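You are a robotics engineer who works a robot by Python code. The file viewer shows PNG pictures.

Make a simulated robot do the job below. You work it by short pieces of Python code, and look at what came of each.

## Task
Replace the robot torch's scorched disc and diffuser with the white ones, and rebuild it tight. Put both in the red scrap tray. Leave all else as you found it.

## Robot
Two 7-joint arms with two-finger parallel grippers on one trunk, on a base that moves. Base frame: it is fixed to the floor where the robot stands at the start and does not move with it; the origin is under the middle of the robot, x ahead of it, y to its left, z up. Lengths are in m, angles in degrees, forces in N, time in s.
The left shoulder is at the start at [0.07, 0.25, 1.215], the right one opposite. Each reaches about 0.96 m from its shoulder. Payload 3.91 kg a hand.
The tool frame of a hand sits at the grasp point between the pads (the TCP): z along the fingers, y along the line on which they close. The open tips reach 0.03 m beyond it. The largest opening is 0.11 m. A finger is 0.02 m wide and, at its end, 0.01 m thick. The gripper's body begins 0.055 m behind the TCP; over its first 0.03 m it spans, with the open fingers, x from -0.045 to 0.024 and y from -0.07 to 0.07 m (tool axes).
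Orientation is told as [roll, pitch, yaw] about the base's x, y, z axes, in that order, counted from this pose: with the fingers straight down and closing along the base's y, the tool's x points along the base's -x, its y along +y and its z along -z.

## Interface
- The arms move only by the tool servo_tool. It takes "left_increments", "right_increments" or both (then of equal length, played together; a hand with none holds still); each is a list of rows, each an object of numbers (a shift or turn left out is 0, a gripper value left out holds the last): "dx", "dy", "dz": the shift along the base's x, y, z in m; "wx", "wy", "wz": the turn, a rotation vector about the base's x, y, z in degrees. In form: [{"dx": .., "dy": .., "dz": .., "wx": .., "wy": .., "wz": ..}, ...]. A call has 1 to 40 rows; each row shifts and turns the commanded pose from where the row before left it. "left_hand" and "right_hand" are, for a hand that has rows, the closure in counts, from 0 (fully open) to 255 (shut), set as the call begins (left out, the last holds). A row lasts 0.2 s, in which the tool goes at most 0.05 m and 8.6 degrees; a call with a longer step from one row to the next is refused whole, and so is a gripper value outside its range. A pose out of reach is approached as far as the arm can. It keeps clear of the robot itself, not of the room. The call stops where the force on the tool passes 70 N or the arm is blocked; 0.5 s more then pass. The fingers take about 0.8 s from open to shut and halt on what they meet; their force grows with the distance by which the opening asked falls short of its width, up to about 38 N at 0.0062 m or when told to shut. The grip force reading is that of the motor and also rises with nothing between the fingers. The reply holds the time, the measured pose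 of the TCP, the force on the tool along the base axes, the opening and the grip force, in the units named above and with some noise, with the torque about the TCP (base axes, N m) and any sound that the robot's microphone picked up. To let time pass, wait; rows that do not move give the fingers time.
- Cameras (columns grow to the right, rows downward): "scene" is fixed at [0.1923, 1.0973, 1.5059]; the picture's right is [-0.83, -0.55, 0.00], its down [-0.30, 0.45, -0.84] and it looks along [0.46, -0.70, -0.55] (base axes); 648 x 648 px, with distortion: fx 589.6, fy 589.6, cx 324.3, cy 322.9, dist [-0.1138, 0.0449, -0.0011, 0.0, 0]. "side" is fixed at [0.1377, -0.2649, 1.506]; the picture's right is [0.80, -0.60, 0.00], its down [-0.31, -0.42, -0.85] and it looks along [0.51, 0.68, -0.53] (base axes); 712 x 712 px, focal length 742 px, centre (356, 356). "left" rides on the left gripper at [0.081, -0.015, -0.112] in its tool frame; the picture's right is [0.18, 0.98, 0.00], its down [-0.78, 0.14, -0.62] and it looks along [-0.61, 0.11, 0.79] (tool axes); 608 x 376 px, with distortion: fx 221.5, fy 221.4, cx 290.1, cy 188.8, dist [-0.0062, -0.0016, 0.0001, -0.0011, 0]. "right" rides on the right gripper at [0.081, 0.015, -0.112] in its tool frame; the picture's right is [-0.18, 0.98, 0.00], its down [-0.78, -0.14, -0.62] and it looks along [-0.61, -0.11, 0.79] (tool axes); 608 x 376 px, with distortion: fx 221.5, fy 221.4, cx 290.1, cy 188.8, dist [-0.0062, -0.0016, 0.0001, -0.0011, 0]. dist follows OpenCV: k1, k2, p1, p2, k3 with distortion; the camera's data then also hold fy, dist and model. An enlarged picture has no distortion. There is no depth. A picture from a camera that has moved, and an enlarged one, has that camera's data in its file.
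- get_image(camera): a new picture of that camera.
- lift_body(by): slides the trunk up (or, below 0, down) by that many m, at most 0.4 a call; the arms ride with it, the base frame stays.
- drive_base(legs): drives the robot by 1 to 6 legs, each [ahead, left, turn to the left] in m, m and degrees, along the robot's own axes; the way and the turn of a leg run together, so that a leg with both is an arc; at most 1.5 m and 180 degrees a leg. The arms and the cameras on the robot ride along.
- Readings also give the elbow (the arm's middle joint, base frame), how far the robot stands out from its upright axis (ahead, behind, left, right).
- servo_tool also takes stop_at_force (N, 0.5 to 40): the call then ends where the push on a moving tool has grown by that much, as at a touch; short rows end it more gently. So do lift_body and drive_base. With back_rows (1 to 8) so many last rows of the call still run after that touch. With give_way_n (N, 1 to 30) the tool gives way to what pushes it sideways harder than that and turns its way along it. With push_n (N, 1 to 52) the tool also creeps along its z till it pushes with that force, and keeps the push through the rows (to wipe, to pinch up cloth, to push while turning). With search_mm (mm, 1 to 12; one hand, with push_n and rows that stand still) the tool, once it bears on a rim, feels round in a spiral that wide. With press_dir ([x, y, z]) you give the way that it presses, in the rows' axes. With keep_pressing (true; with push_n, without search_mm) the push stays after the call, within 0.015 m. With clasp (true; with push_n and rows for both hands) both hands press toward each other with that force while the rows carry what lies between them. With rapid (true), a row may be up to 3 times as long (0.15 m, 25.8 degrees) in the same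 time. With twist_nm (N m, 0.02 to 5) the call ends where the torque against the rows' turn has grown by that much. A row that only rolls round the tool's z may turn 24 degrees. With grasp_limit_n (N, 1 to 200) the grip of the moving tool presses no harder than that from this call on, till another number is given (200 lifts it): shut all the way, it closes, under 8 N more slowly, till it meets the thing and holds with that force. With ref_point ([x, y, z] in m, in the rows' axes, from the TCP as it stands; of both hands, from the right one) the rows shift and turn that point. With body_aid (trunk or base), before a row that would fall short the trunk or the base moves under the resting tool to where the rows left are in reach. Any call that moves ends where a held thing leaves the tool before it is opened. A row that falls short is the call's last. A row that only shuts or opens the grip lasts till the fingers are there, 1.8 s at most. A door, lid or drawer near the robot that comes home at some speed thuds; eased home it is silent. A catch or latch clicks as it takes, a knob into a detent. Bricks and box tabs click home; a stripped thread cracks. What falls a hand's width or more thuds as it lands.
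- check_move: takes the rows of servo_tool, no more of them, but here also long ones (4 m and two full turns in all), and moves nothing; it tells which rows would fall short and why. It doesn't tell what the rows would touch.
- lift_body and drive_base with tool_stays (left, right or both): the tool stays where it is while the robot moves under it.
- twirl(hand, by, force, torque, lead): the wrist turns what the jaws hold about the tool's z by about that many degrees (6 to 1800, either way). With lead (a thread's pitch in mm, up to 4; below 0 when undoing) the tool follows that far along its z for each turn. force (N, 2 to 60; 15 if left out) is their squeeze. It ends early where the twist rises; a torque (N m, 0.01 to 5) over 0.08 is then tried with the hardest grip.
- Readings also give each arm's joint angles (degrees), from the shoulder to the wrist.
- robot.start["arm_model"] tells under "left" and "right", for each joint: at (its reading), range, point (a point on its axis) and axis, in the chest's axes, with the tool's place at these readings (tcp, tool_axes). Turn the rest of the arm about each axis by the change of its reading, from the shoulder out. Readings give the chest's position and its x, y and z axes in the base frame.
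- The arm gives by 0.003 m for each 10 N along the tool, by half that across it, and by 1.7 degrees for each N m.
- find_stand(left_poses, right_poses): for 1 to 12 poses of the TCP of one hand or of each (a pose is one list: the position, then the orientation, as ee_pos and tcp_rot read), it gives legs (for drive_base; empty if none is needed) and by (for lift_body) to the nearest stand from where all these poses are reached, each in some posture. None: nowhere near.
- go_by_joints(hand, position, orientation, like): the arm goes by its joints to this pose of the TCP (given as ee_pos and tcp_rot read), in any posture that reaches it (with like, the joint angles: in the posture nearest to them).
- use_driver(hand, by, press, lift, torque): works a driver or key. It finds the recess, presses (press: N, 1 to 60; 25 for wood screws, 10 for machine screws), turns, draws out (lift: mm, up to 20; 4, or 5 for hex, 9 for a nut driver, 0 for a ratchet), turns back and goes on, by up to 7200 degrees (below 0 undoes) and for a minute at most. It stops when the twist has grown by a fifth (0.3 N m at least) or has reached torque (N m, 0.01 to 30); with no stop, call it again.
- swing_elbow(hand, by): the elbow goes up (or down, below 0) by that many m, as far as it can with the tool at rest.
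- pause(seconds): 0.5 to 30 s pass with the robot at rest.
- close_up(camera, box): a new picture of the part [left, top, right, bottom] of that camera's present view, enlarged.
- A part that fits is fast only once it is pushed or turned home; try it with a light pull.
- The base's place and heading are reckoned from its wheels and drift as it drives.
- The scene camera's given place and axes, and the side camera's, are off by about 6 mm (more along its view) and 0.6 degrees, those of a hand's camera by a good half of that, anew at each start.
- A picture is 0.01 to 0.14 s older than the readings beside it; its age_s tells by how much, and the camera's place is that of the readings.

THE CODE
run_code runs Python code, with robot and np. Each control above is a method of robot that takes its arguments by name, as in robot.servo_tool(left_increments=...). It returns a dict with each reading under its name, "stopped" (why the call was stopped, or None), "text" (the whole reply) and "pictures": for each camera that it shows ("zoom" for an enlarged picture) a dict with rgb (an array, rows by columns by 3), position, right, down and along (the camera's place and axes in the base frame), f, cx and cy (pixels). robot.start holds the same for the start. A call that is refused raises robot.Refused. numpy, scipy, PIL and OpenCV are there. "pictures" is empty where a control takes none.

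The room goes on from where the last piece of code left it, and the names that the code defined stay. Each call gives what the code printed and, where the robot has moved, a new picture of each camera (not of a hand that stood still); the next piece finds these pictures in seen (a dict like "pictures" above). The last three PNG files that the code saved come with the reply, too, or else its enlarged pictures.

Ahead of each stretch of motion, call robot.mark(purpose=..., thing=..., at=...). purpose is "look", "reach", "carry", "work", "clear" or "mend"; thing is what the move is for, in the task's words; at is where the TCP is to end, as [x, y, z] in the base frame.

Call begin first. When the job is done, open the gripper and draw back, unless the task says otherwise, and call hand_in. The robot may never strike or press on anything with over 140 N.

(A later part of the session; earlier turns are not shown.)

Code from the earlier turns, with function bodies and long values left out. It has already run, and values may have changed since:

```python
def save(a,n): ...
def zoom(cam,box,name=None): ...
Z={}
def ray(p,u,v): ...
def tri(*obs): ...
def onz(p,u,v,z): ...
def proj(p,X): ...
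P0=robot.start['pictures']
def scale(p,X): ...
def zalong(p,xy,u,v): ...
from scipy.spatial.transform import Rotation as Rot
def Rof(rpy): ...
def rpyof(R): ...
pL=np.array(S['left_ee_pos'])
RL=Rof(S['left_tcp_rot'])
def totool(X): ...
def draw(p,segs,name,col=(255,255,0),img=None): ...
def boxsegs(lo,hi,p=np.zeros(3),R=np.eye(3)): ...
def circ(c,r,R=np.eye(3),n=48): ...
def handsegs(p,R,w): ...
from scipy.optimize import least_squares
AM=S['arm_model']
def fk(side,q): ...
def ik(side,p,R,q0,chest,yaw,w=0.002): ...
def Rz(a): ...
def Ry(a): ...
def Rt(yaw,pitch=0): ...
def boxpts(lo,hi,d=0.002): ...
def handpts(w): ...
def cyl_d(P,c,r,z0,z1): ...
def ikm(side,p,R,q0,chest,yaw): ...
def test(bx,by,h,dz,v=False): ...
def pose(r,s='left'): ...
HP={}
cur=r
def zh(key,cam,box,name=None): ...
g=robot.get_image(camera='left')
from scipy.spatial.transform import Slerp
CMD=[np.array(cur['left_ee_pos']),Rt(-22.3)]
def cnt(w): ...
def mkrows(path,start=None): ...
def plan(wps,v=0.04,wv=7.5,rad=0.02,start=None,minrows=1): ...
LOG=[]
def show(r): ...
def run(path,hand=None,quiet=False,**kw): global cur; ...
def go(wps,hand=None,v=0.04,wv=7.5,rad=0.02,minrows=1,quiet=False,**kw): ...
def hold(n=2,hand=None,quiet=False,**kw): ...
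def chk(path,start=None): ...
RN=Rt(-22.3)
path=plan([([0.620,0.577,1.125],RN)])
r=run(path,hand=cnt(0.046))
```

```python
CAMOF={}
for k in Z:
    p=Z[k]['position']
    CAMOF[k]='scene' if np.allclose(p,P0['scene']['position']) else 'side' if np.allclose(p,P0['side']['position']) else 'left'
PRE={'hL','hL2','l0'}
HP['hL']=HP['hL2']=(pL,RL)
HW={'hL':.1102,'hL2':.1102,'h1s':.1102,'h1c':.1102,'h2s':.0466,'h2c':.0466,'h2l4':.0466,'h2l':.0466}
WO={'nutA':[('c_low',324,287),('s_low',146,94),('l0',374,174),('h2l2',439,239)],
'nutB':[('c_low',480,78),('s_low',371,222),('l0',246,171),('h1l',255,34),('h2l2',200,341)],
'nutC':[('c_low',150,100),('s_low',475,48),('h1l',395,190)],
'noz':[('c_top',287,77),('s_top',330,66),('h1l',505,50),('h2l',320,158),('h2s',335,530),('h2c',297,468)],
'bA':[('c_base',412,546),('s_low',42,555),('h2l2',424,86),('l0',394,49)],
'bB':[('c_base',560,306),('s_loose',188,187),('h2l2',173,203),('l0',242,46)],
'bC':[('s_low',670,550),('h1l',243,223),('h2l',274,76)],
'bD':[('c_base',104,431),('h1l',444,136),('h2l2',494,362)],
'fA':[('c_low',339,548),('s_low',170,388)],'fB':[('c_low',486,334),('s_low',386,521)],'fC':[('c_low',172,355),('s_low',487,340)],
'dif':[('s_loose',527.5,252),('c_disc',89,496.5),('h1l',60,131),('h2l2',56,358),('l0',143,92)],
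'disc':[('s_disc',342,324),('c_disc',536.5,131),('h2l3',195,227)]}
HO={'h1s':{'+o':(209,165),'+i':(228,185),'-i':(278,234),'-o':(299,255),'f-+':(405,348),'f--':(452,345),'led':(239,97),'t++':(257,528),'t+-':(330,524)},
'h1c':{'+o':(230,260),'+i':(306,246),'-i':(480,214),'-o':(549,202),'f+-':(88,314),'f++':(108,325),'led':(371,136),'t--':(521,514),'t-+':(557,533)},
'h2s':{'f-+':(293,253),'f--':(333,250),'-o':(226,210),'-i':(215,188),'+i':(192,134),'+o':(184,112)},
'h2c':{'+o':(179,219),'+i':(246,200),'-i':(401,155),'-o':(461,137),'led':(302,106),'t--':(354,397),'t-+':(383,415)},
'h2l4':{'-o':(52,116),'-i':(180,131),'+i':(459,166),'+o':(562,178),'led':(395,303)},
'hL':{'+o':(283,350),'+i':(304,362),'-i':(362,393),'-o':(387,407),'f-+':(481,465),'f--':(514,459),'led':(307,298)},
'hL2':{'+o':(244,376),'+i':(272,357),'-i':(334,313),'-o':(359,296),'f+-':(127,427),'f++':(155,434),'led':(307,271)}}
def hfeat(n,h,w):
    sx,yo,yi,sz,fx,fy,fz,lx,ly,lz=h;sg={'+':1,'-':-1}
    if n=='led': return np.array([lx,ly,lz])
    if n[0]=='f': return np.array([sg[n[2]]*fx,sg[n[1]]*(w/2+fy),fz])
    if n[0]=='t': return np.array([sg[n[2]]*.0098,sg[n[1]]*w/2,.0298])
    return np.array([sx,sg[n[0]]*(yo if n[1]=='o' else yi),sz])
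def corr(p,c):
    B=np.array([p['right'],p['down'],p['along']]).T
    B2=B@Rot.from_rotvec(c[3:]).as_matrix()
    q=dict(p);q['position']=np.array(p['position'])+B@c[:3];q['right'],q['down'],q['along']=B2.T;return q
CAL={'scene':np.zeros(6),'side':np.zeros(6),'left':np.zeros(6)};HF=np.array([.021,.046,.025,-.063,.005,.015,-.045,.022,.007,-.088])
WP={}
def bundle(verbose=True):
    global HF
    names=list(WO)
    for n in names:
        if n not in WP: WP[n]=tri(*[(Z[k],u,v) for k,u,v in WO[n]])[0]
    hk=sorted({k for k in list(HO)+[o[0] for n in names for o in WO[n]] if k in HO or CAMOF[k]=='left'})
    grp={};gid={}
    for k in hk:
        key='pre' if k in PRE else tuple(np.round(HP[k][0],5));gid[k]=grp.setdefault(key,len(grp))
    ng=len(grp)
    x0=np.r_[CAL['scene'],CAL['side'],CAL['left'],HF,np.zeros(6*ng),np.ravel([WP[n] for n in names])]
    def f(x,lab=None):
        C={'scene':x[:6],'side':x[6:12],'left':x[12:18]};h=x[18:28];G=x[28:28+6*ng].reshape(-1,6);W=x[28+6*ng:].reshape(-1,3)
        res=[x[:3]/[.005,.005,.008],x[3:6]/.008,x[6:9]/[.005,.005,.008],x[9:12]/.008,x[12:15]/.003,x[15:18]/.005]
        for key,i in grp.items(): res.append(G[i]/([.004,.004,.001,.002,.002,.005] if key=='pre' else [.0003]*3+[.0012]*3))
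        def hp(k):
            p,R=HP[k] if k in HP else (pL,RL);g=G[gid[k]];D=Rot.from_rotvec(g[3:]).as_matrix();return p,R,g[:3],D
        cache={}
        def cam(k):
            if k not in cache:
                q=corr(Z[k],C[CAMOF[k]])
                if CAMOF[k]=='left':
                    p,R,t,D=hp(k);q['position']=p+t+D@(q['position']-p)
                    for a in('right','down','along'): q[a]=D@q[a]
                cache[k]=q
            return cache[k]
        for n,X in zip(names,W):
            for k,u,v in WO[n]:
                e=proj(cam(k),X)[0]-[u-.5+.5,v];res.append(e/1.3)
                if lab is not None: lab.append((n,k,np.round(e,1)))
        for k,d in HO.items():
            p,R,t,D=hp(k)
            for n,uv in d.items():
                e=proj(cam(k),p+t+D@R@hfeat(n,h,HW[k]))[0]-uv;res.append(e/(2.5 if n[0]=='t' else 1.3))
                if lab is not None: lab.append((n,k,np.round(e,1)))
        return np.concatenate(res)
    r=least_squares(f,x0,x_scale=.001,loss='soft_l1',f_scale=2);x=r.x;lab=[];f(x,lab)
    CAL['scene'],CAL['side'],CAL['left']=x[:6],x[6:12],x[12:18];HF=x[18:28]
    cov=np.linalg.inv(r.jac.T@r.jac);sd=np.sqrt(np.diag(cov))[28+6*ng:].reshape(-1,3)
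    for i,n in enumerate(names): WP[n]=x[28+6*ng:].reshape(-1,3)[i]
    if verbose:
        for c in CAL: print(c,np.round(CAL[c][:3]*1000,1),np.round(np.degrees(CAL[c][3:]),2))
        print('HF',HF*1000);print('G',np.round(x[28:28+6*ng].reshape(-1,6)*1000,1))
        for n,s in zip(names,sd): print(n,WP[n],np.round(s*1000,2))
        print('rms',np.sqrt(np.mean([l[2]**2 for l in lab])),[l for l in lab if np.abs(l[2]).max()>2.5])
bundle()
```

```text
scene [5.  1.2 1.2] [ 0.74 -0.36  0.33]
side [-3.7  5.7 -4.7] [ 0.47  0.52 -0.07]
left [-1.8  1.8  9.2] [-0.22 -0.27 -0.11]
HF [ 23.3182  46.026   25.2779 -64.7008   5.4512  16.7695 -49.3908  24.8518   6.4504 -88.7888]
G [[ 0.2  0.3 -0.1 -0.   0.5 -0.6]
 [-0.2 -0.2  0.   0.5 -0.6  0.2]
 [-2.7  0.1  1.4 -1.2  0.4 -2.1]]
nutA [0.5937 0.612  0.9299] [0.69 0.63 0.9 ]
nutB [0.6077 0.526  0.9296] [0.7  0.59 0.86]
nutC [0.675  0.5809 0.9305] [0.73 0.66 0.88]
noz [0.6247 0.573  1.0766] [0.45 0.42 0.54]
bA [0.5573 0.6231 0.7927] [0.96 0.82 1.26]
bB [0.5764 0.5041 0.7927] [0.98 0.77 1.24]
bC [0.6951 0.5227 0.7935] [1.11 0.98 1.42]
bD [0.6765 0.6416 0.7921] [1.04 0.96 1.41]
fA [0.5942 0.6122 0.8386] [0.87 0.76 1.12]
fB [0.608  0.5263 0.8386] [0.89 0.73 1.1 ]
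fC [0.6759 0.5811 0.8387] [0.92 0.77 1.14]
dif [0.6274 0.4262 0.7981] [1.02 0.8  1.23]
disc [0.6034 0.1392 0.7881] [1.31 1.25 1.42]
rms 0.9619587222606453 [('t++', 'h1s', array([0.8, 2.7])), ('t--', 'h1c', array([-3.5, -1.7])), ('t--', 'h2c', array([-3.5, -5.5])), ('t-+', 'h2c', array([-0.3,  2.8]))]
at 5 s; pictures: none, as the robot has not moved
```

```python
def C(k): return corr(Z[k],CAL[CAMOF[k]])
def zh(key,cam,box,name=None):
    z=robot.close_up(camera=cam,box=[int(b) for b in box])['pictures']['zoom'];Z[key]=z;HP[key]=pose(cur);CAMOF[key]=cam;HW[key]=cur['left_gripper_width']
    if name: save(z['rgb'],name)
    return C(key)
AX=np.array([.6255,.573])
def zfront(k,c,r,u,v):
    p=C(k);d=np.array(p['position'][:2])-np.array(c[:2]);d/=np.linalg.norm(d)
    return round(zalong(p,np.array(c[:2])+d*r,u,v),4)
print('nozzle top',zfront('s_top',AX,.0117,331,88),'shoulder',zfront('s_top',AX,.0135,335,164),'bottom',zfront('s_top',AX,.0135,342,295),'ring bottom',zfront('s_top',AX,.0137,345,349))
print('scene: shoulder',zfront('c_top',AX,.0135,293,174),'bottom',zfront('c_top',AX,.0135,299,300),'ring bottom',zfront('c_top',AX,.0137,302,351))
B=WP['nutB'];A=WP['nutA']
print('nut A knurl bottom',zfront('s_low',A,.0135,150,160),'hub bottom',zfront('s_low',A,.009,153,173),'spring bottom',zfront('s_low',A,.0073,157,243))
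print('nut B knurl bottom',zfront('s_low',B,.0135,373,289),'hub bottom',zfront('s_low',B,.009,374,301),'spring bottom',zfront('s_low',B,.0073,378,373))
print('plate top/bot',zfront('s_low',B,.011,380,383),zfront('s_low',B,.011,381,407))
print('disc top/bot',zfront('s_low',AX,.0285,346,442),zfront('s_low',AX,.0285,348,473),'collar bottom',zfront('s_low',AX,.016,337,287))
print('table at dif',zfront('s_loose',WP['dif'],.0088,528,333),zfront('c_disc',WP['dif'],.0088,89,557),'at disc',zfront('s_disc',WP['disc'],.0285,342,469),zfront('c_disc',WP['disc'],.0285,536,192))
for k in ['s_tray']:
    print([tri((C('s_tray'),*a),(C('c_tray'),*b)) for a,b in [((52,244),(358,388)),((243,102),(83,318)),((681,305),(295,123)),((503,483),(549,182))]])
```

```text
nozzle top 1.0759 shoulder 1.0571 bottom 1.0223 ring bottom 1.0077
scene: shoulder 1.0586 bottom 1.0226 ring bottom 1.0077
nut A knurl bottom 0.9186 hub bottom 0.9119 spring bottom 0.8895
nut B knurl bottom 0.9184 hub bottom 0.912 spring bottom 0.8895
plate top/bot 0.889 0.8817
disc top/bot 0.8497 0.8398 collar bottom 0.8895
table at dif 0.7793 0.779 at disc 0.7795 0.7791
[(array([0.8196, 0.3038, 0.8209]), [0.13, 0.13]), (array([0.9423, 0.3228, 0.8197]), [0.1, 0.1]), (array([0.97  , 0.1507, 0.8198]), [0.73, 0.73]), (array([0.8476, 0.1315, 0.8191]), [0.43, 0.43])]
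at 5 s; pictures: none, as the robot has not moved
```

```python
ZT=0.779
robot.mark(purpose="reach",thing="torch nozzle",at=[0.625,0.573,1.063])
r=go([([0.6258,0.5728,1.110],RN),([0.6258,0.5728,1.0625],RN)],v=0.025)
zh('h3s','side',[215,195,335,315],'a.png');zh('h3c','scene',[220,275,330,385],'b.png');_=zh('h3l','left',[210,100,380,220],'c.png')
```

```text
t 5.7 pos [0.6262 0.5715 1.0628] rpy [-0.2, 0.1, -22.3] err mm [ 0.4 -1.3  0.3] deg [-0.1  0.2  0. ] F [0.3, 0.8, 0.1] T [-0.04, 0.02, 0.02] w 0.0466 g 0.1 stop None
    ["left joints allow a turn about the tool's z of: [170.0, -210.0]"]
at 6 s; pictures: scene, left, side, a.png, b.png, c.png
```

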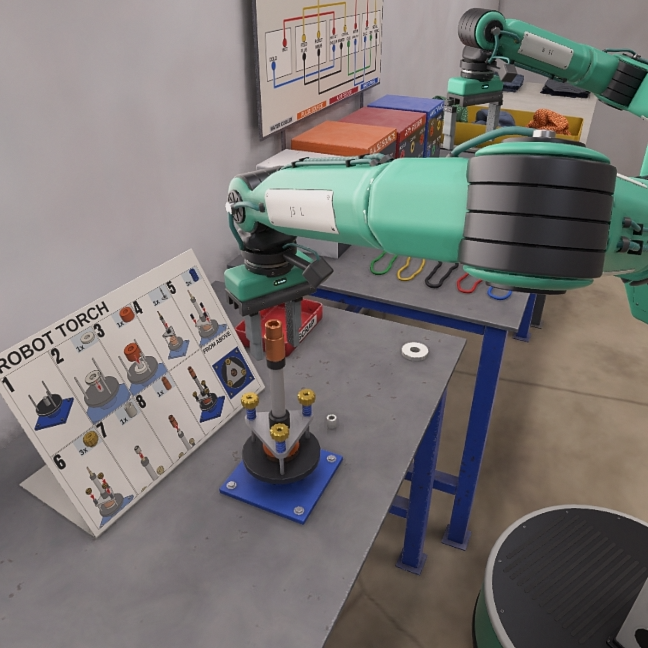

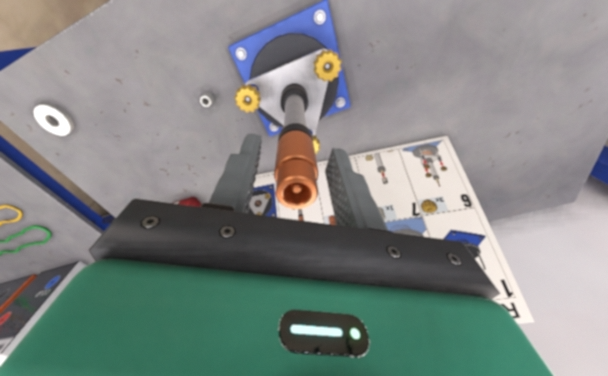

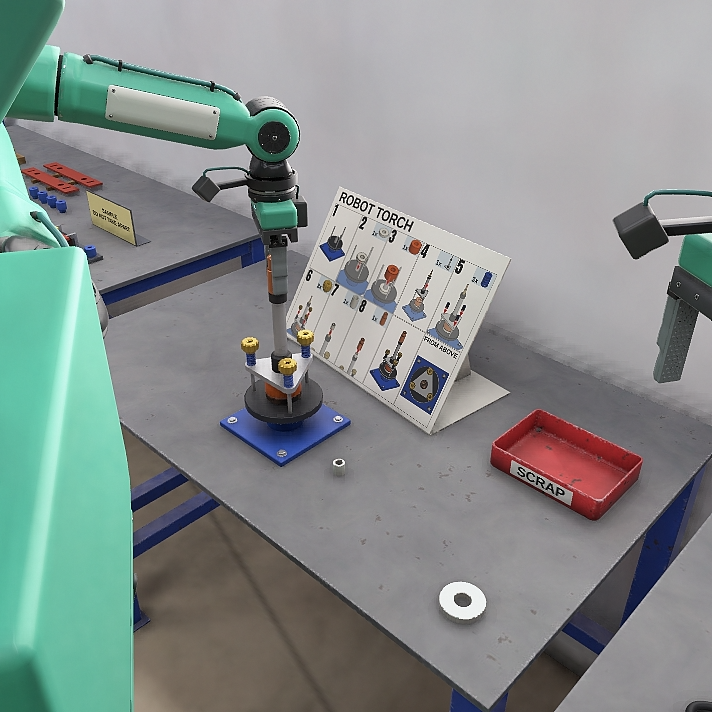

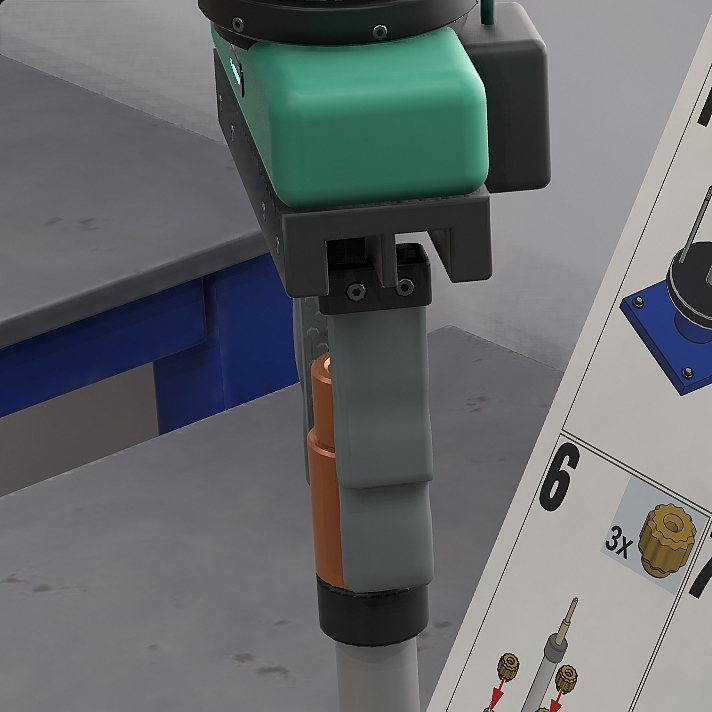

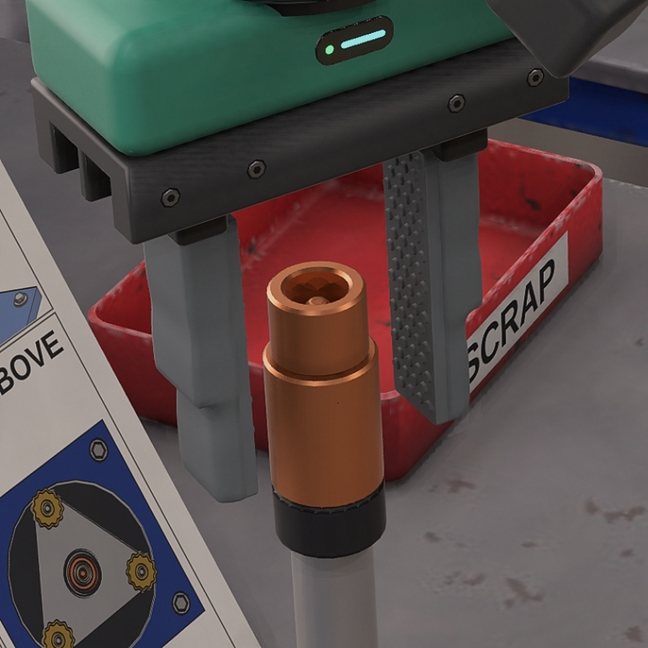

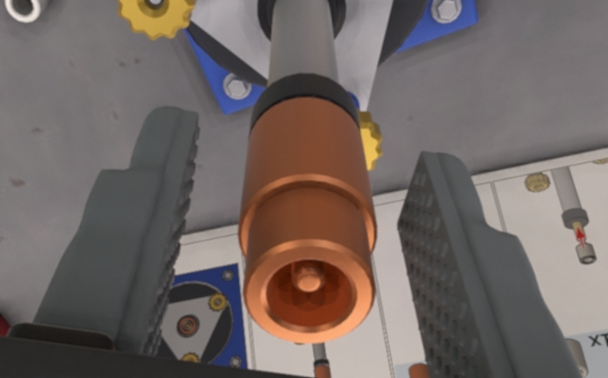

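```python
HO['h3s']={'f-+':(356,292),'f--':(405,287),'-o':(279,245),'-i':(265,211),'+i':(234,133)}
HO['h3c']={'+o':(171,197),'+i':(256,169),'-i':(456,102),'-o':(535,77),'led':(330,49)}
WO['noz']+=[('h3l',309,290)]
print(proj(C('h3l'),WP['noz']),[ (n,np.round(proj(C(k),HP[k][0]+HP[k][1]@hfeat(n,HF,.0466))[0]-uv,1)) for k in('h3s','h3c') for n,uv in HO[k].items()])
for k in ('h1s','h1c','h2c'):
    pass
bundle()
im=draw(C('h3l'),[circ([*AX,z],r) for r,z in [(.0117,1.0762),(.0135,1.058),(.0135,1.0225),(.0137,1.0077)]],'a.png')
```

```text
[[306.7732 295.9129]] [('f-+', array([ 8.7, -2.6])), ('f--', array([ 7.3, -2.1])), ('-o', array([ 7.2, -2.3])), ('-i', array([ 7.4, -2.1])), ('+i', array([ 6.7, -1.7])), ('+o', array([-3.6, -4.7])), ('+i', array([-3.1, -5. ])), ('-i', array([-3.5, -4.1])), ('-o', array([-4.2, -5. ])), ('led', array([-4.1, -4.6]))]
scene [5.9 1.4 3.1] [ 0.79 -0.46  0.39]
side [-3.8  5.3 -2.7] [ 0.48  0.57 -0.17]
left [-1.9  1.7  9.6] [-0.35 -0.23 -0.13]
HF [ 23.2456  45.9179  25.2361 -64.4803   5.4757  16.6811 -49.2696  24.8209   6.3737 -88.5357]
G [[ 0.3  0.3 -0.1  0.2  0.7 -0.4]
 [ 0.2 -0.5  0.1  0.9 -0.3  0.4]
 [-0.7  0.1 -0.1 -0.5 -1.1 -0.6]
 [-2.2 -0.5  1.  -1.6  0.8 -1.9]]
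nutA [0.5948 0.6116 0.9301] [0.63 0.53 0.72]
nutB [0.6088 0.5257 0.9299] [0.64 0.51 0.69]
nutC [0.6759 0.5806 0.9309] [0.66 0.57 0.7 ]
noz [0.6253 0.573  1.0764] [0.42 0.33 0.5 ]
bA [0.5587 0.6227 0.793 ] [0.88 0.7  0.97]
bB [0.5778 0.5038 0.7931] [0.9  0.68 0.96]
bC [0.6964 0.5226 0.794 ] [1.01 0.9  1.17]
bD [0.6777 0.6412 0.7927] [0.96 0.84 1.19]
fA [0.5955 0.6118 0.8389] [0.8  0.64 0.86]
fB [0.6093 0.526  0.839 ] [0.82 0.64 0.85]
fC [0.6771 0.5807 0.8391] [0.84 0.68 0.89]
dif [0.6288 0.4261 0.7986] [0.93 0.71 0.96]
disc [0.6052 0.1397 0.7886] [1.23 1.05 1.15]
rms 1.1989676244527963 [('noz', 'c_top', array([-0. ,  3.4])), ('noz', 's_top', array([-2.6,  0.9])), ('noz', 'h3l', array([-1.7, 10.9])), ('t--', 'h2c', array([-2.8, -5.1])), ('t-+', 'h2c', array([0.5, 3.2]))]
at 6 s; pictures: a.png
```

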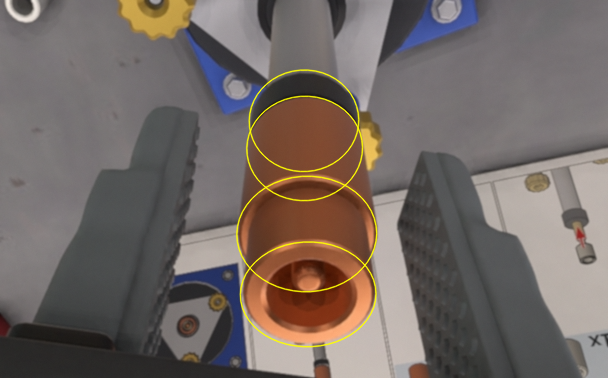

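```python
L=[robot.get_image(camera='left')['pictures']['left'] for i in range(8)]
for p in L: print(p['position'],p['along'],p['right'],p['age_s'])
p,R=pose(cur);print(p+R@[0.081,-0.015,-0.112], CMD[0]+CMD[1]@[0.081,-0.015,-0.112])
for k in ('h1l','h2l','h2l2','h2l3','h3l'): print(k,Z[k]['position'],HP[k][1].T@(Z[k]['position']-HP[k][0]))
print(RL.T@(P0['left']['position']-pL))
def fkw(r):
    a,b,_=fk('left',np.array(r['left_joint angles']));Cx=np.array(r['chest axes']).T
    return Cx@a+r['chest position'],rpyof(Cx@b)
for c,_,r in LOG: print(c,r['left_ee_pos'],fkw(r),r['chest position'],r['robot x, y, heading'])
```

```text
[0.5434 0.5895 1.1754] [ 0.5987 -0.1278 -0.7907] [ 0.206   0.9786 -0.0022] 0.049
[0.5434 0.5895 1.1754] [ 0.5987 -0.1278 -0.7907] [ 0.206   0.9786 -0.0022] 0.049
[0.5434 0.5895 1.1754] [ 0.5987 -0.1278 -0.7907] [ 0.206   0.9786 -0.0022] 0.049
[0.5434 0.5895 1.1754] [ 0.5987 -0.1278 -0.7907] [ 0.206   0.9786 -0.0022] 0.049
[0.5434 0.5895 1.1754] [ 0.5987 -0.1278 -0.7907] [ 0.206   0.9786 -0.0022] 0.049
[0.5434 0.5895 1.1754] [ 0.5987 -0.1278 -0.7907] [ 0.206   0.9786 -0.0022] 0.049
[0.5434 0.5895 1.1754] [ 0.5987 -0.1278 -0.7907] [ 0.206   0.9786 -0.0022] 0.049
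[0.5434 0.5895 1.1754] [ 0.5987 -0.1278 -0.7907] [ 0.206   0.9786 -0.0022] 0.049
[0.5459 0.5886 1.175 ] [0.5452 0.5897 1.1745]
h1l [0.6006 0.4853 1.3437] [ 0.0827 -0.015  -0.1125]
h2l [0.538  0.5938 1.2389] [ 0.0811 -0.0157 -0.1127]
h2l2 [0.538  0.5938 1.2389] [ 0.0811 -0.0157 -0.1127]
h2l3 [0.538  0.5938 1.2389] [ 0.0811 -0.0157 -0.1127]
h3l [0.5434 0.5895 1.1754] [ 0.0836 -0.0152 -0.1124]
[ 0.0815 -0.0149 -0.1141]
[0.62  0.577 1.125] [0.6187, 0.5773, 1.126] (array([0.6148, 0.5764, 1.129 ]), array([ -0.0661,   0.0024, -22.2218])) [0.0703, 0.1056, 1.2156] [0.0658, 0.1048, -22.2]
[0.6258 0.5728 1.0625] [0.6262, 0.5715, 1.0628] (array([0.6204, 0.5716, 1.0648]), array([ -0.1269,   0.0795, -22.2767])) [0.0704, 0.1056, 1.2156] [0.0658, 0.1048, -22.3]
at 6 s; pictures: none, as the robot has not moved
```

```python
print(cur['pictures'].keys())
def Bof(p): return np.array([p['right'],p['down'],p['along']]).T
Ms=[HP[k][1].T@Bof(Z[k]) for k in ('h1l','h2l','h3l')]+[RL.T@Bof(P0['left'])]
MR=Rot.from_matrix(Ms).mean().as_matrix();print(MR)
MP=np.array([.0813,-.015,-.1123])
def campose(p):
    R=Rot.from_matrix(Bof(p)@MR.T).as_matrix();return np.array(p['position'])-R@MP,R
def pose(r,s='left'):
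    p=r.get('pictures',{}).get('left') or robot.get_image(camera='left')['pictures']['left']
    return campose(p)
for g,ks in (('l0',['hL','hL2','l0']),('h1l',['h1s','h1c','h1l']),('h2l',['h2s','h2c','h2l','h2l2','h2l3','h2l4']),('h3l',['h3s','h3c','h3l'])):
    pp=campose(Z[g]);print(g,pp[0],rpyof(pp[1]))
    for k in ks: HP[k]=pp
WO['noz'][-1]=('h3l',309,292)
bundle()
```

```text
dict_keys([])
[[ 0.18   -0.7766 -0.6038]
 [ 0.9837  0.1415  0.1111]
 [-0.0008 -0.6139  0.7894]]
l0 [0.4332 0.5713 1.2312] [-0.0091 -0.1371 -0.0402]
h1l [0.6815 0.4681 1.2314] [ -0.1144  -0.0544 -22.2566]
h2l [0.6184 0.5767 1.1263] [ -0.1821   0.2022 -22.2501]
h3l [0.624  0.5723 1.0629] [ -0.1939   0.0897 -22.2533]
scene [ 6.1 -0.3  2.2] [ 0.67 -0.41  0.28]
side [-5.   2.9 -3.2] [ 0.34  0.55 -0.05]
left [-2.7  2.2  9.2] [-0.13 -0.14 -0.12]
HF [ 23.1406  45.9193  25.2311 -64.6041   5.4793  16.6629 -49.3725  24.6231   6.3998 -88.6462]
G [[ 0.5  0.1 -0.2  0.5  1.7 -0.3]
 [-0.5  0.   0.1 -0.3 -0.9 -0.1]
 [ 0.  -0.2  0.   0.3 -0.3 -0.2]
 [-2.7 -0.3  0.1 -1.5 -1.  -0.6]]
nutA [0.5931 0.6118 0.9305] [0.56 0.5  0.71]
nutB [0.6072 0.5259 0.9303] [0.56 0.49 0.68]
nutC [0.6743 0.5808 0.931 ] [0.59 0.56 0.69]
noz [0.6243 0.5728 1.0769] [0.36 0.3  0.47]
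bA [0.5567 0.6229 0.7935] [0.77 0.67 0.96]
bB [0.5758 0.5041 0.7935] [0.8  0.66 0.95]
bC [0.6945 0.5229 0.7939] [0.93 0.89 1.16]
bD [0.6755 0.6416 0.7931] [0.87 0.81 1.18]
fA [0.5936 0.612  0.8393] [0.71 0.62 0.85]
fB [0.6074 0.5263 0.8393] [0.72 0.63 0.84]
fC [0.6753 0.581  0.8392] [0.75 0.66 0.88]
dif [0.6268 0.4265 0.7988] [0.83 0.7  0.94]
disc [0.6031 0.1403 0.7888] [1.13 1.05 1.12]
rms 0.8950016968605018 [('t--', 'h1c', array([-2.9, -1.6])), ('+i', 'h2s', array([ 0.8, -2.6])), ('t--', 'h2c', array([-2.8, -5.4])), ('t-+', 'h2c', array([0.5, 3. ]))]
at 6 s; pictures: none, as the robot has not moved
```

```python
def now(): return campose(robot.get_image(camera='left')['pictures']['left'])
def pose(r=None,s='left'): return now()
def sync(rot=True):
    p,R=now();CMD[0]=p
    if rot: CMD[1]=R
def show(r):
    p,R=now()
    print('t',r['t'],'pos',p,'rpy',np.round(rpyof(R),1),'err',np.round((p-CMD[0])*1000,1),np.round(Rot.from_matrix(R@CMD[1].T).as_rotvec(degrees=True),1),'F',r['left_contact_force'],'T',r['left_ft_torque'],'w',r['left_gripper_width'],'g',r['left_finger_force'],'stop',r['stopped'])
    ex=[l for l in r['text'].split('\n') if not l.startswith(('t:','left_','right_','trunk travel','robot x','stands out','chest ','left joints allow'))]
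    if ex: print('   ',ex)
sync()
robot.mark(purpose="work",thing="torch nozzle",at=[0.6243,0.5728,1.07])
r=hold(3,hand=255)
NOZ_SEAT=now()
r=go([(CMD[0]+[0,0,0.008],CMD[1])],v=0.002,stop_at_force=14)
_=zh('t','scene',[220,275,330,385],'a.png')
```

```text
t 6.7 pos [0.6231 0.573  1.0623] rpy [ -0.    0.  -22.4] err [-0.9  0.7 -0.7] [ 0.1 -0.1 -0.1] F [1.1, 1.9, 1.3] T [-0.05, 0.07, 0.02] w 0.0261 g 37.9 stop None
t 8.4 pos [0.6235 0.574  1.0712] rpy [  0.1  -0.1 -22.3] err [-0.5  1.7  0.3] [ 0.2 -0.3 -0.1] F [-0.7, -0.2, -1.0] T [0.0, -0.01, -0.02] w 0.0261 g 38.1 stop None
    ['heard: pop']
at 8 s; pictures: scene, left, side, a.png
```

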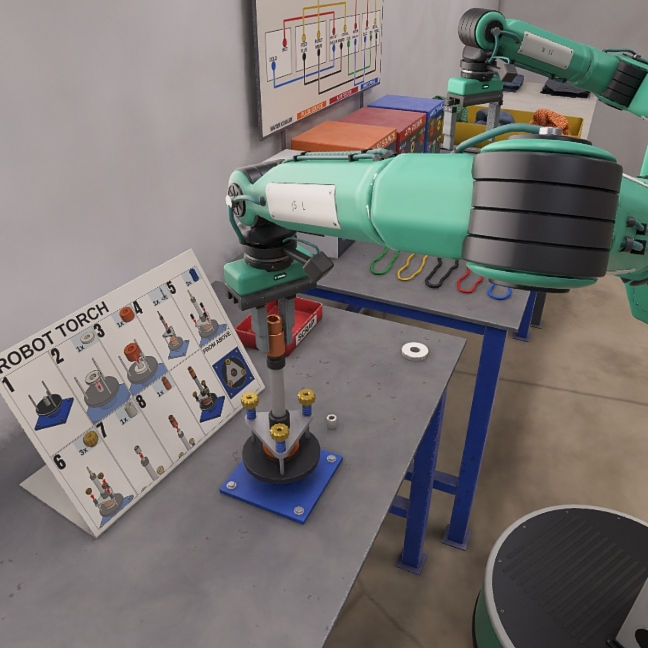

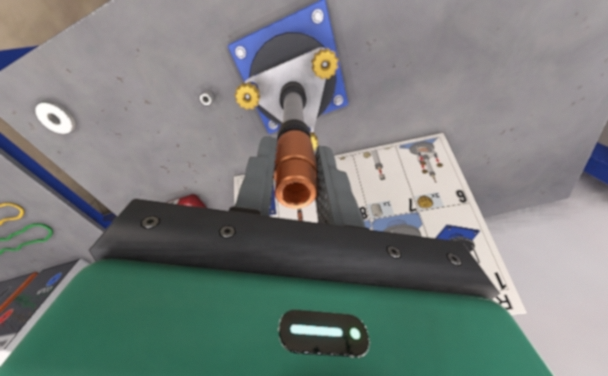

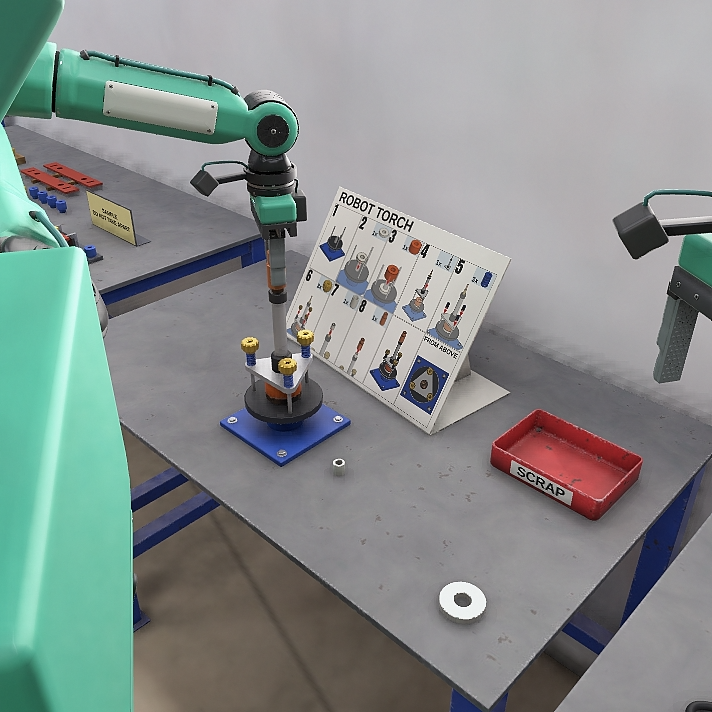

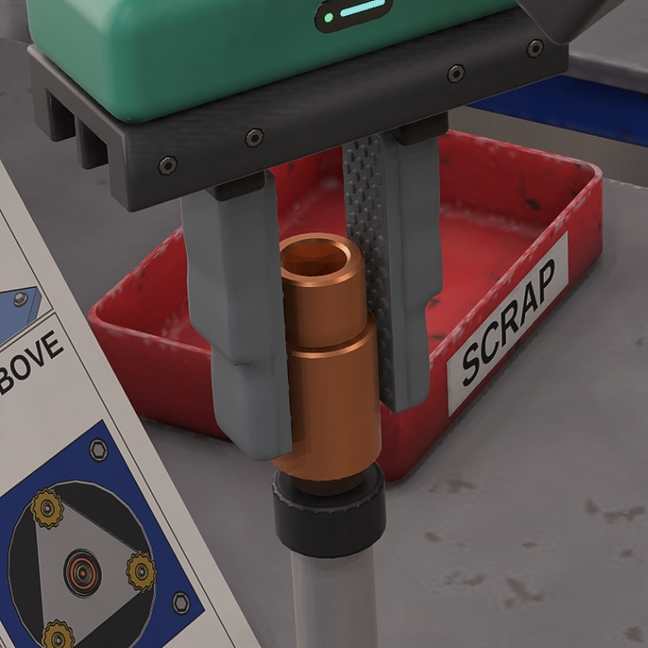

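```python
sync()
NOZ_FREE=now()
SP={'noz':np.array([.70,.39])}
robot.mark(purpose="carry",thing="torch nozzle",at=[0.70,0.39,0.82])
p0=CMD[0].copy()
path=plan([([p0[0],p0[1],1.14],RN),([.69,.43,1.12],RN),([.70,.39,.90],RN),([.70,.39,.825],RN)],rad=.015);chk(path)
r=run(path)
r=go([(CMD[0]+[0,0,-0.009],CMD[1])],v=0.002,stop_at_force=3)
zh('t','scene',[220,300,330,410],'a.png');zh('t2','side',[220,245,340,365],'b.png');_=zh('t3','side',[350,370,470,490],'c.png')
```

```text
every row is in reach
t 12.0 pos [0.7008 0.3886 0.8271] rpy [ -0.4   0.2 -22.2] err [ 0.8 -1.4  2.1] [-0.2  0.3  0.1] F [0.3, 1.3, -1.5] T [-0.01, -0.01, -0.01] w 0.0261 g 38.0 stop None
t 13.4 pos [0.7006 0.3892 0.8202] rpy [ -0.4   0.2 -22.3] err [ 0.6 -0.8  4.2] [-0.3  0.3  0. ] F [0.6, -0.9, -2.3] T [0.03, -0.01, -0.02] w 0.0261 g 37.9 stop stopped in row 5 (left hand): the force on the tool changed by as much as was asked; the commanded pose now lies on the row's line, as far along as the tool got
    ["stopped in row 5 (left hand): the force on the tool changed by as much as was asked; the commanded pose now lies on the row's line, as far along as the tool got"]
at 13 s; pictures: scene, left, side, a.png, b.png, c.png
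```

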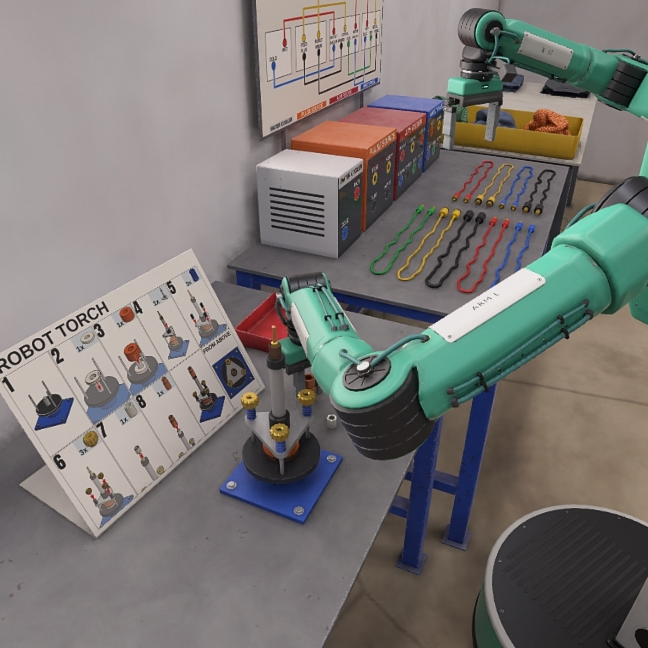

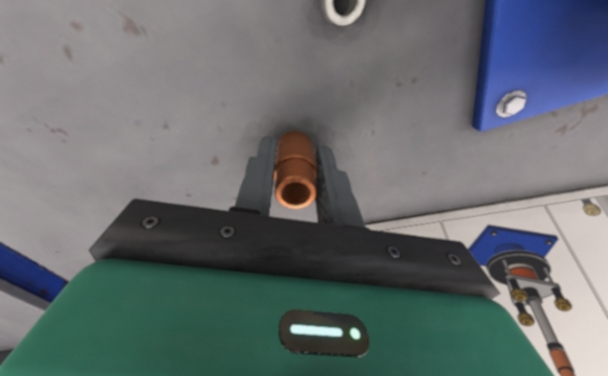

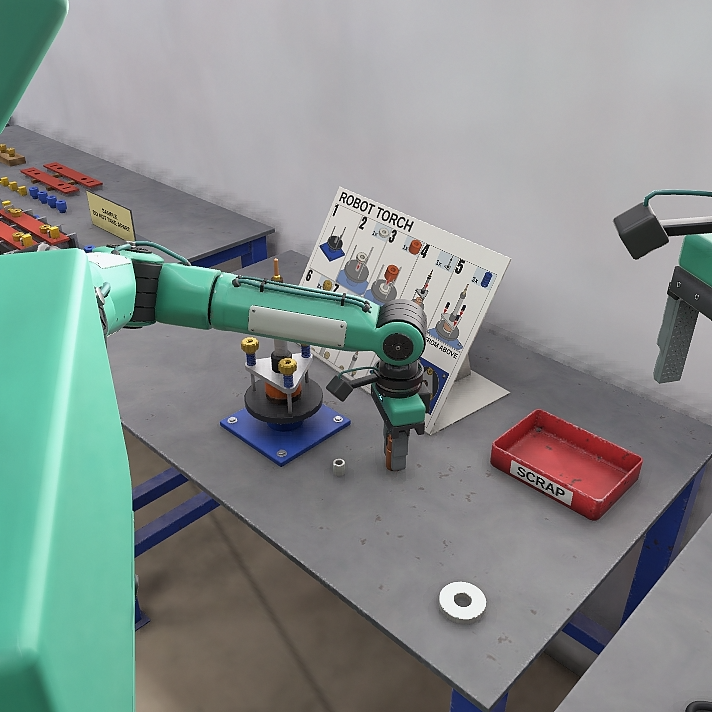

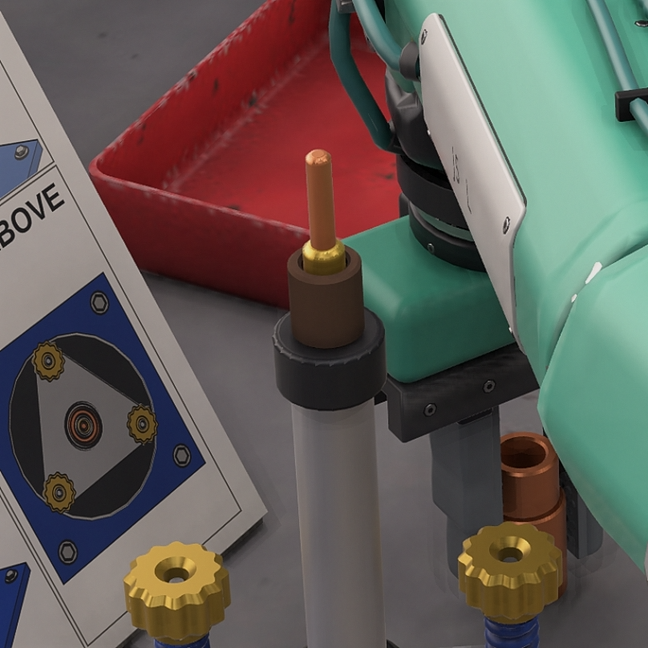

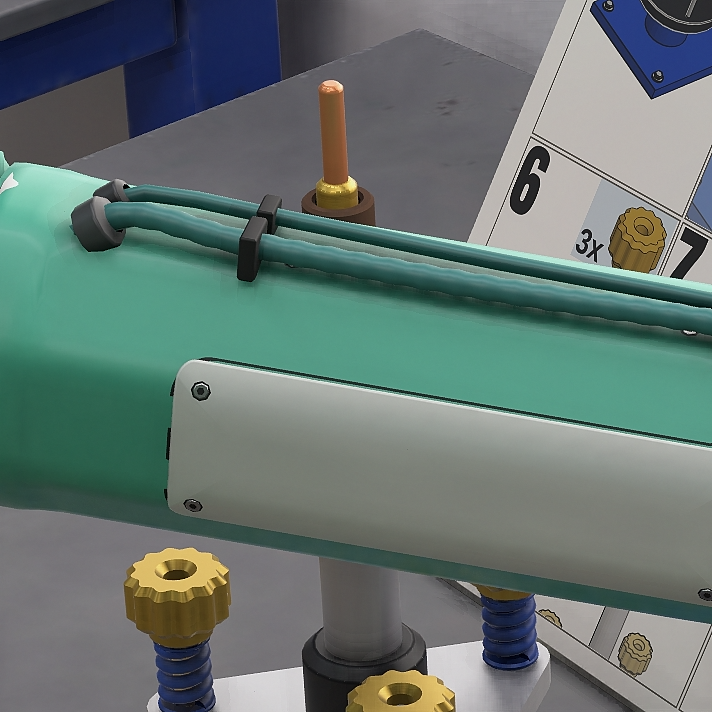

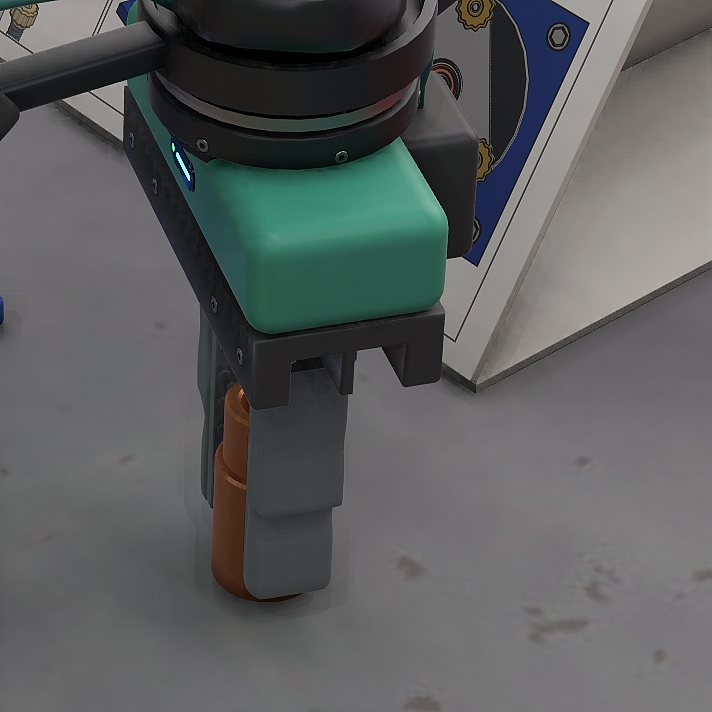

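```python
def armpts(r):
    a,b,P=fk('left',np.array(r['left_joint angles']));Cx=np.array(r['chest axes']).T
    return P@Cx.T+r['chest position']
def segdist(a,b,c,d,n=60):
    A=np.linspace(a,b,n);B=np.linspace(c,d,n);return np.linalg.norm(A[:,None]-B[None],axis=2).min()
def arminfo(r=None):
    r=r or cur;P=armpts(r)
    print('q',r['left_joint angles'],'elbow',r['left_elbow'],'chest z',r['chest position'][2],'forearm-neck',round(segdist(P[3],P[5],[*AX,.89],[*AX,1.072]),3))
for l in LOG: arminfo(l[2])
HO['h4s']={'+o':(133,141),'+i':(155,186),'-i':(214,304),'-o':(240,356),'led':(173,147)};Z['h4s']=Z['t3'];HP['h4s']=HP['t3'];CAMOF['h4s']='side';HW['h4s']=.0261
HO['h4c']={'+o':(431,409),'+i':(490,386)};Z['h4c']=Z['t'];HP['h4c']=HP['t'];CAMOF['h4c']='scene';HW['h4c']=.0261
Z['tipc']=Z['t'];Z['tips']=Z['t2'];CAMOF['tipc']='scene';CAMOF['tips']='side'
WO['tip']=[('tipc',318,155),('tips',331,86)]
bundle()
print('diffuser top',zfront('tipc',AX,.0088,325,281),'bottom',zfront('tipc',AX,.0088,328,348),'brass top',zfront('tipc',AX,.005,323,256))
print('brass dia',43*scale(C('tipc'),[*AX,1.04]),'tip dia',25*scale(C('tipc'),[*AX,1.06]))
```

```text
q [40.7, 118.7, -45.6, 108.4, 110.1, -82.4, -2.8] elbow [0.2655, 0.68, 1.3626] chest z 1.2156 forearm-neck 0.247
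q [39.2, 115.7, -51.9, 109.8, 105.9, -74.8, -1.0] elbow [0.2822, 0.6842, 1.3473] chest z 1.2156 forearm-neck 0.183
q [39.2, 115.9, -51.9, 109.9, 105.8, -74.7, -0.8] elbow [0.2812, 0.6843, 1.3478] chest z 1.2151 forearm-neck 0.183
q [39.4, 116.2, -51.1, 109.8, 106.2, -75.6, -1.0] elbow [0.276, 0.6842, 1.35] chest z 1.2151 forearm-neck 0.191
q [15.9, 68.7, -29.0, 101.7, 67.6, -83.1, 21.4] elbow [0.422, 0.6271, 1.0708] chest z 1.2147 forearm-neck 0.09
q [15.8, 68.3, -29.3, 101.2, 67.3, -82.7, 21.1] elbow [0.4185, 0.627, 1.0687] chest z 1.2147 forearm-neck 0.091
scene [ 5.4 -1.8  2. ] [ 0.56 -0.35  0.23]
side [-4.8  2.4 -3.1] [0.3  0.5  0.08]
left [-2.7  2.5  9.2] [ 0.   -0.13 -0.09]
HF [ 23.0472  45.8894  25.2159 -64.6736   5.4762  16.7088 -49.4138  24.4668   6.4152 -88.7212]
G [[ 0.6  0.1 -0.4  0.5  1.8 -0.3]
 [-0.6  0.1  0.2 -0.3 -0.8 -0.2]
 [-0.1 -0.1  0.1  0.2 -0.4 -0.3]
 [ 0.2 -0.1  0.1  0.   0.2 -0.2]
 [-2.5 -0.3  0.5 -0.8 -1.1 -0.6]]
nutA [0.5926 0.612  0.9307] [0.43 0.4  0.58]
nutB [0.6066 0.5262 0.9303] [0.39 0.37 0.53]
nutC [0.6737 0.5811 0.931 ] [0.44 0.42 0.54]
noz [0.624  0.5729 1.0769] [0.32 0.26 0.45]
bA [0.5559 0.6233 0.7938] [0.55 0.5  0.66]
bB [0.5749 0.5045 0.7937] [0.5  0.48 0.64]
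bC [0.6935 0.5233 0.7938] [0.67 0.72 0.88]
bD [0.6746 0.642  0.7932] [0.69 0.58 0.96]
fA [0.5929 0.6123 0.8395] [0.52 0.47 0.59]
fB [0.6066 0.5266 0.8394] [0.49 0.46 0.58]
fC [0.6745 0.5813 0.8392] [0.53 0.48 0.61]
dif [0.6258 0.4269 0.7988] [0.49 0.46 0.61]
disc [0.602  0.1408 0.7886] [0.64 0.59 0.7 ]
tip [0.6241 0.5727 1.072 ] [0.38 0.38 0.47]
rms 0.879042386487352 [('t--', 'h1c', array([-3.1, -1.7])), ('t--', 'h2c', array([-3. , -5.5])), ('t-+', 'h2c', array([0.3, 3. ]))]
diffuser top 1.0421 bottom 1.0228 brass top 1.0467
brass dia 0.01020345530722458 tip dia 0.0058544483272070826
at 13 s; pictures: none, as the robot has not moved
```

```python
RG=np.array(AM['left']['range']);QM=RG.mean(1);QH=(RG[:,1]-RG[:,0])/2
def fkj(q):
    m=AM['left'];T=np.eye(4);pts=[];ax=[]
    for i in range(7):
        a=np.array(m['axis'][i]);a=a/np.linalg.norm(a);p=np.array(m['point'][i])
        pts.append(T[:3,:3]@p+T[:3,3]);ax.append(T[:3,:3]@a)
        th=np.radians(q[i]-m['at'][i]);K=np.array([[0,-a[2],a[1]],[a[2],0,-a[0]],[-a[1],a[0],0]]);R=np.eye(3)+np.sin(th)*K+(1-np.cos(th))*K@K
        M=np.eye(4);M[:3,:3]=R;M[:3,3]=p-R@p;T=T@M
    p=T[:3,:3]@np.array(m['tcp'])+T[:3,3];R=T[:3,:3]@np.array(m['tool_axes']).T
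    J=np.array([np.r_[np.cross(a,p-o),a] for a,o in zip(ax,pts)]).T
    return p,R,np.array(pts),J
def sim(path,r0=None,q=None,k=0.0,dz=0,sub=4,start=None):
    r0=r0 or cur;q=np.array(r0['left_joint angles'] if q is None else q,float);Cx=np.array(r0['chest axes']).T;c=np.array(r0['chest position'])+[0,0,dz];out=[]
    prev=start or (Cx@fkj(q)[0]+c,Cx@fkj(q)[1])
    for P,Q in path:
        w=Rot.from_matrix(Q@prev[1].T).as_rotvec()
        for s in np.arange(1,sub+1)/sub:
            tp=Cx.T@(prev[0]+(P-prev[0])*s-c);tR=Cx.T@Rot.from_rotvec(w*s).as_matrix()@prev[1]
            for it in range(2):
                p,R,pts,J=fkj(q);e=np.r_[tp-p,Rot.from_matrix(tR@R.T).as_rotvec()]
                Ji=J.T@np.linalg.inv(J@J.T+1e-5*np.eye(6));dq=Ji@e
                if it==0: dq+=(np.eye(7)-Ji@J)@(-k*np.radians(q-QM))/sub
                q=np.clip(q+np.degrees(dq),RG[:,0],RG[:,1])
        prev=(P,Q);p,R,pts,J=fkj(q);out.append((q.copy(),pts@Cx.T+c,np.linalg.norm(Cx@p+c-P)))
    return out
for k in (0,0.005,0.02):
    o=sim(path,LOG[3][2],k=k);print(k,np.round(o[-1][0],1),o[-1][1][3])
p1=plan([([0.620,0.577,1.125],RN)],start=(np.array([0.6827,0.4676,1.2312]),RN))
for k in (0,0.005,0.02):
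    o=sim(p1,LOG[0][2],q=[9.2,113.3,1.6,100.7,114.8,-96.1,10.6],k=k);print(k,np.round(o[-1][0],1),o[-1][1][3])
```

```text
0 [ 11.2  64.4 -21.1 101.2  63.7 -87.   19.1] [0.4114 0.6207 1.0432]
0.005 [ 11.8  65.1 -22.3 101.2  64.3 -86.3  19.5] [0.413  0.622  1.0474]
0.02 [ 13.5  66.6 -25.3 101.2  65.6 -84.7  20.2] [0.4167 0.625  1.0574]
0 [ 39.7 118.1 -45.2 107.7 109.8 -81.9  -2.9] [0.2672 0.681  1.3602]
0.005 [ 40.  118.  -45.3 107.7 109.7 -82.1  -2.9] [0.2672 0.6815 1.3589]
0.02 [ 40.9 117.6 -45.6 107.7 109.2 -82.7  -2.7] [0.2672 0.6828 1.3554]
at 13 s; pictures: none, as the robot has not moved
```

```python
AX=np.array([.6243,.5730])
OBST={'neck':([*AX,.89],[*AX,1.072],.012)}
def clear(o):
    best=(9,None)
    for i,(q,P,e) in enumerate(o):
        for n,(a,b,rr) in OBST.items():
            for nm,u,v,ra in (('fore',P[3],P[5],.05),('elbow',P[3],P[3],.07),('upper',P[1],P[3],.06)):
                d=segdist(u,v,a,b,25)-ra-rr
                if d<best[0]: best=(round(d,3),nm,n,i)
    m=min(np.min(QH-np.abs(q-QM)) for q,_,_ in o)
    return best,'margin %d'%m,'err %.1f'%(1000*max(e for _,_,e in o)),'end q',np.round(o[-1][0]).astype(int),np.round(o[-1][1][3],2)
def simseq(seq,dz=0,k=0.035):
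    st=tuple(CMD);q=None
    if dz:
        # trunk rises under the resting tool
        o=sim([(CMD[0]+[0,0,dz*(1-s)],CMD[1]) for s in np.linspace(.1,1,10)],k=k,dz=dz);q=o[-1][0]
    for name,wps in seq:
        path=plan(wps,start=st);o=sim(path,q=q,k=k,dz=dz);q=o[-1][0];st=path[-1];print(name,len(path),*clear(o))
def gp(G,R,d=.023): return (np.array(G)-R@[0,0,d],R)
RA=lambda d:Rt(-51+d,-30);RB=lambda d:Rt(-111+d,30);RC=lambda d:Rt(9+d,30)
NUT={k:np.array([*WP['nut'+k][:2],.924]) for k in 'ABC'}
up=np.array([0,0,1.])
seq=[('to dif',[([.70,.39,.90],RN),([.69,.43,1.12],RN),([*AX,1.125],RN),([*AX,1.055],RN)]),
('to tray',[([*AX,1.125],RN),([.70,.42,1.12],RN),([.87,.24,.95],RN),([.87,.24,.82],RN)]),
('to C',[([.87,.24,.95],RN),gp([.72,.48,1.0],RC(-60)),gp(NUT['C']+.03*up,RC(-60)),gp(NUT['C'],RC(-60))]),
('C sweep',[gp(NUT['C'],RC(d)) for d in range(-50,61,10)]),('C back',[gp(NUT['C'],RC(d)) for d in range(50,-61,-10)]),('C sweep',[gp(NUT['C'],RC(d)) for d in range(-50,61,10)]),
('C park',[gp(NUT['C']+.03*up,RC(60)),gp([.68,.725,.95],RC(60)),gp([.68,.725,.79],RC(60))])]
for dz in (0,0.1,0.14): print(dz);simseq(seq,dz)
```

```text
0
to dif 15 (np.float64(0.024), 'fore', 'neck', 1) margin 5 err 0.0 end q [ 40 115 -53 110 105 -74  -1] [0.28 0.69 1.34]
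to tray 18 (np.float64(0.02), 'elbow', 'neck', 10) margin 0 err 3.0 end q [ 48  37 -39  63  51 -92  10] [0.55 0.43 1.01]
to C 16 (np.float64(0.007), 'fore', 'neck', 15) margin 0 err 19.1 end q [  57   86  -70   93   76 -105  -21] [0.42 0.66 1.19]
C sweep 18 (np.float64(0.005), 'fore', 'neck', 2) margin 6 err 0.0 end q [ 33  97 -58  79 131 -78  64] [0.37 0.68 1.25]
C back 18 (np.float64(-0.002), 'fore', 'neck', 13) margin 3 err 0.0 end q [  33   84  -44   93   73 -108  -22] [0.42 0.66 1.18]
C sweep 18 (np.float64(-0.003), 'fore', 'neck', 2) margin 2 err 0.0 end q [ 17  99 -46  79 135 -76  62] [0.38 0.68 1.27]
C park 10 (np.float64(0.076), 'fore', 'neck', 0) margin 20 err 0.0 end q [ 22  74 -41  32 116 -92  37] [0.43 0.64 1.11]
0.1
to dif 15 (np.float64(0.037), 'fore', 'neck', 0) margin 22 err 0.0 end q [ 26 112 -56 109 101 -58   1] [0.33 0.68 1.44]
to tray 18 (np.float64(0.053), 'elbow', 'neck', 11) margin 12 err 0.0 end q [ 45  31 -40  50  48 -81   5] [0.54 0.39 1.08]
to C 16 (np.float64(0.02), 'fore', 'neck', 15) margin 0 err 8.0 end q [ 26  78 -45  87  68 -99 -21] [0.43 0.65 1.23]
C sweep 18 (np.float64(0.017), 'fore', 'neck', 3) margin 10 err 0.0 end q [ -7  89 -26  73 129 -72  59] [0.39 0.67 1.3 ]
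C back 18 (np.float64(0.012), 'fore', 'neck', 13) margin 8 err 0.0 end q [  19   76  -36   87   65 -101  -22] [0.42 0.65 1.22]
C sweep 18 (np.float64(0.011), 'fore', 'neck', 4) margin 7 err 0.0 end q [-23  78   6  73 113 -82  65] [0.36 0.68 1.23]
C park 10 (np.float64(0.017), 'fore', 'neck', 8) margin 0 err 1123.9 end q [ -66  -23 -147    2 -164  115 -172] [-0.15  0.28  1.18]
0.14
to dif 15 (np.float64(0.043), 'fore', 'neck', 0) margin 27 err 0.0 end q [ 20 109 -55 107 100 -53   2] [0.35 0.68 1.47]
to tray 18 (np.float64(0.072), 'elbow', 'neck', 11) margin 17 err 0.0 end q [ 45  28 -40  42  47 -76   2] [0.54 0.37 1.11]
to C 16 (np.float64(0.022), 'fore', 'neck', 15) margin 0 err 3.9 end q [ 18  72 -37  84  63 -99 -23] [0.42 0.64 1.23]
C sweep 18 (np.float64(0.016), 'fore', 'neck', 4) margin 9 err 0.0 end q [-13  68   5  69 101 -87  64] [0.36 0.66 1.21]
C back 18 (np.float64(0.01), 'fore', 'neck', 12) margin 7 err 0.0 end q [  14   70  -30   84   60 -101  -24] [0.42 0.64 1.22]
C sweep 18 (np.float64(0.01), 'fore', 'neck', 5) margin 6 err 0.0 end q [-10  61  14  69  90 -95  65] [0.35 0.64 1.17]
C park 10 (np.float64(0.043), 'fore', 'neck', 7) margin 0 err 1427.0 end q [ -66  -23 -147    2 -164 -115  172] [-0.15  0.28  1.22]
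at 13 s; pictures: none, as the robot has not moved
```

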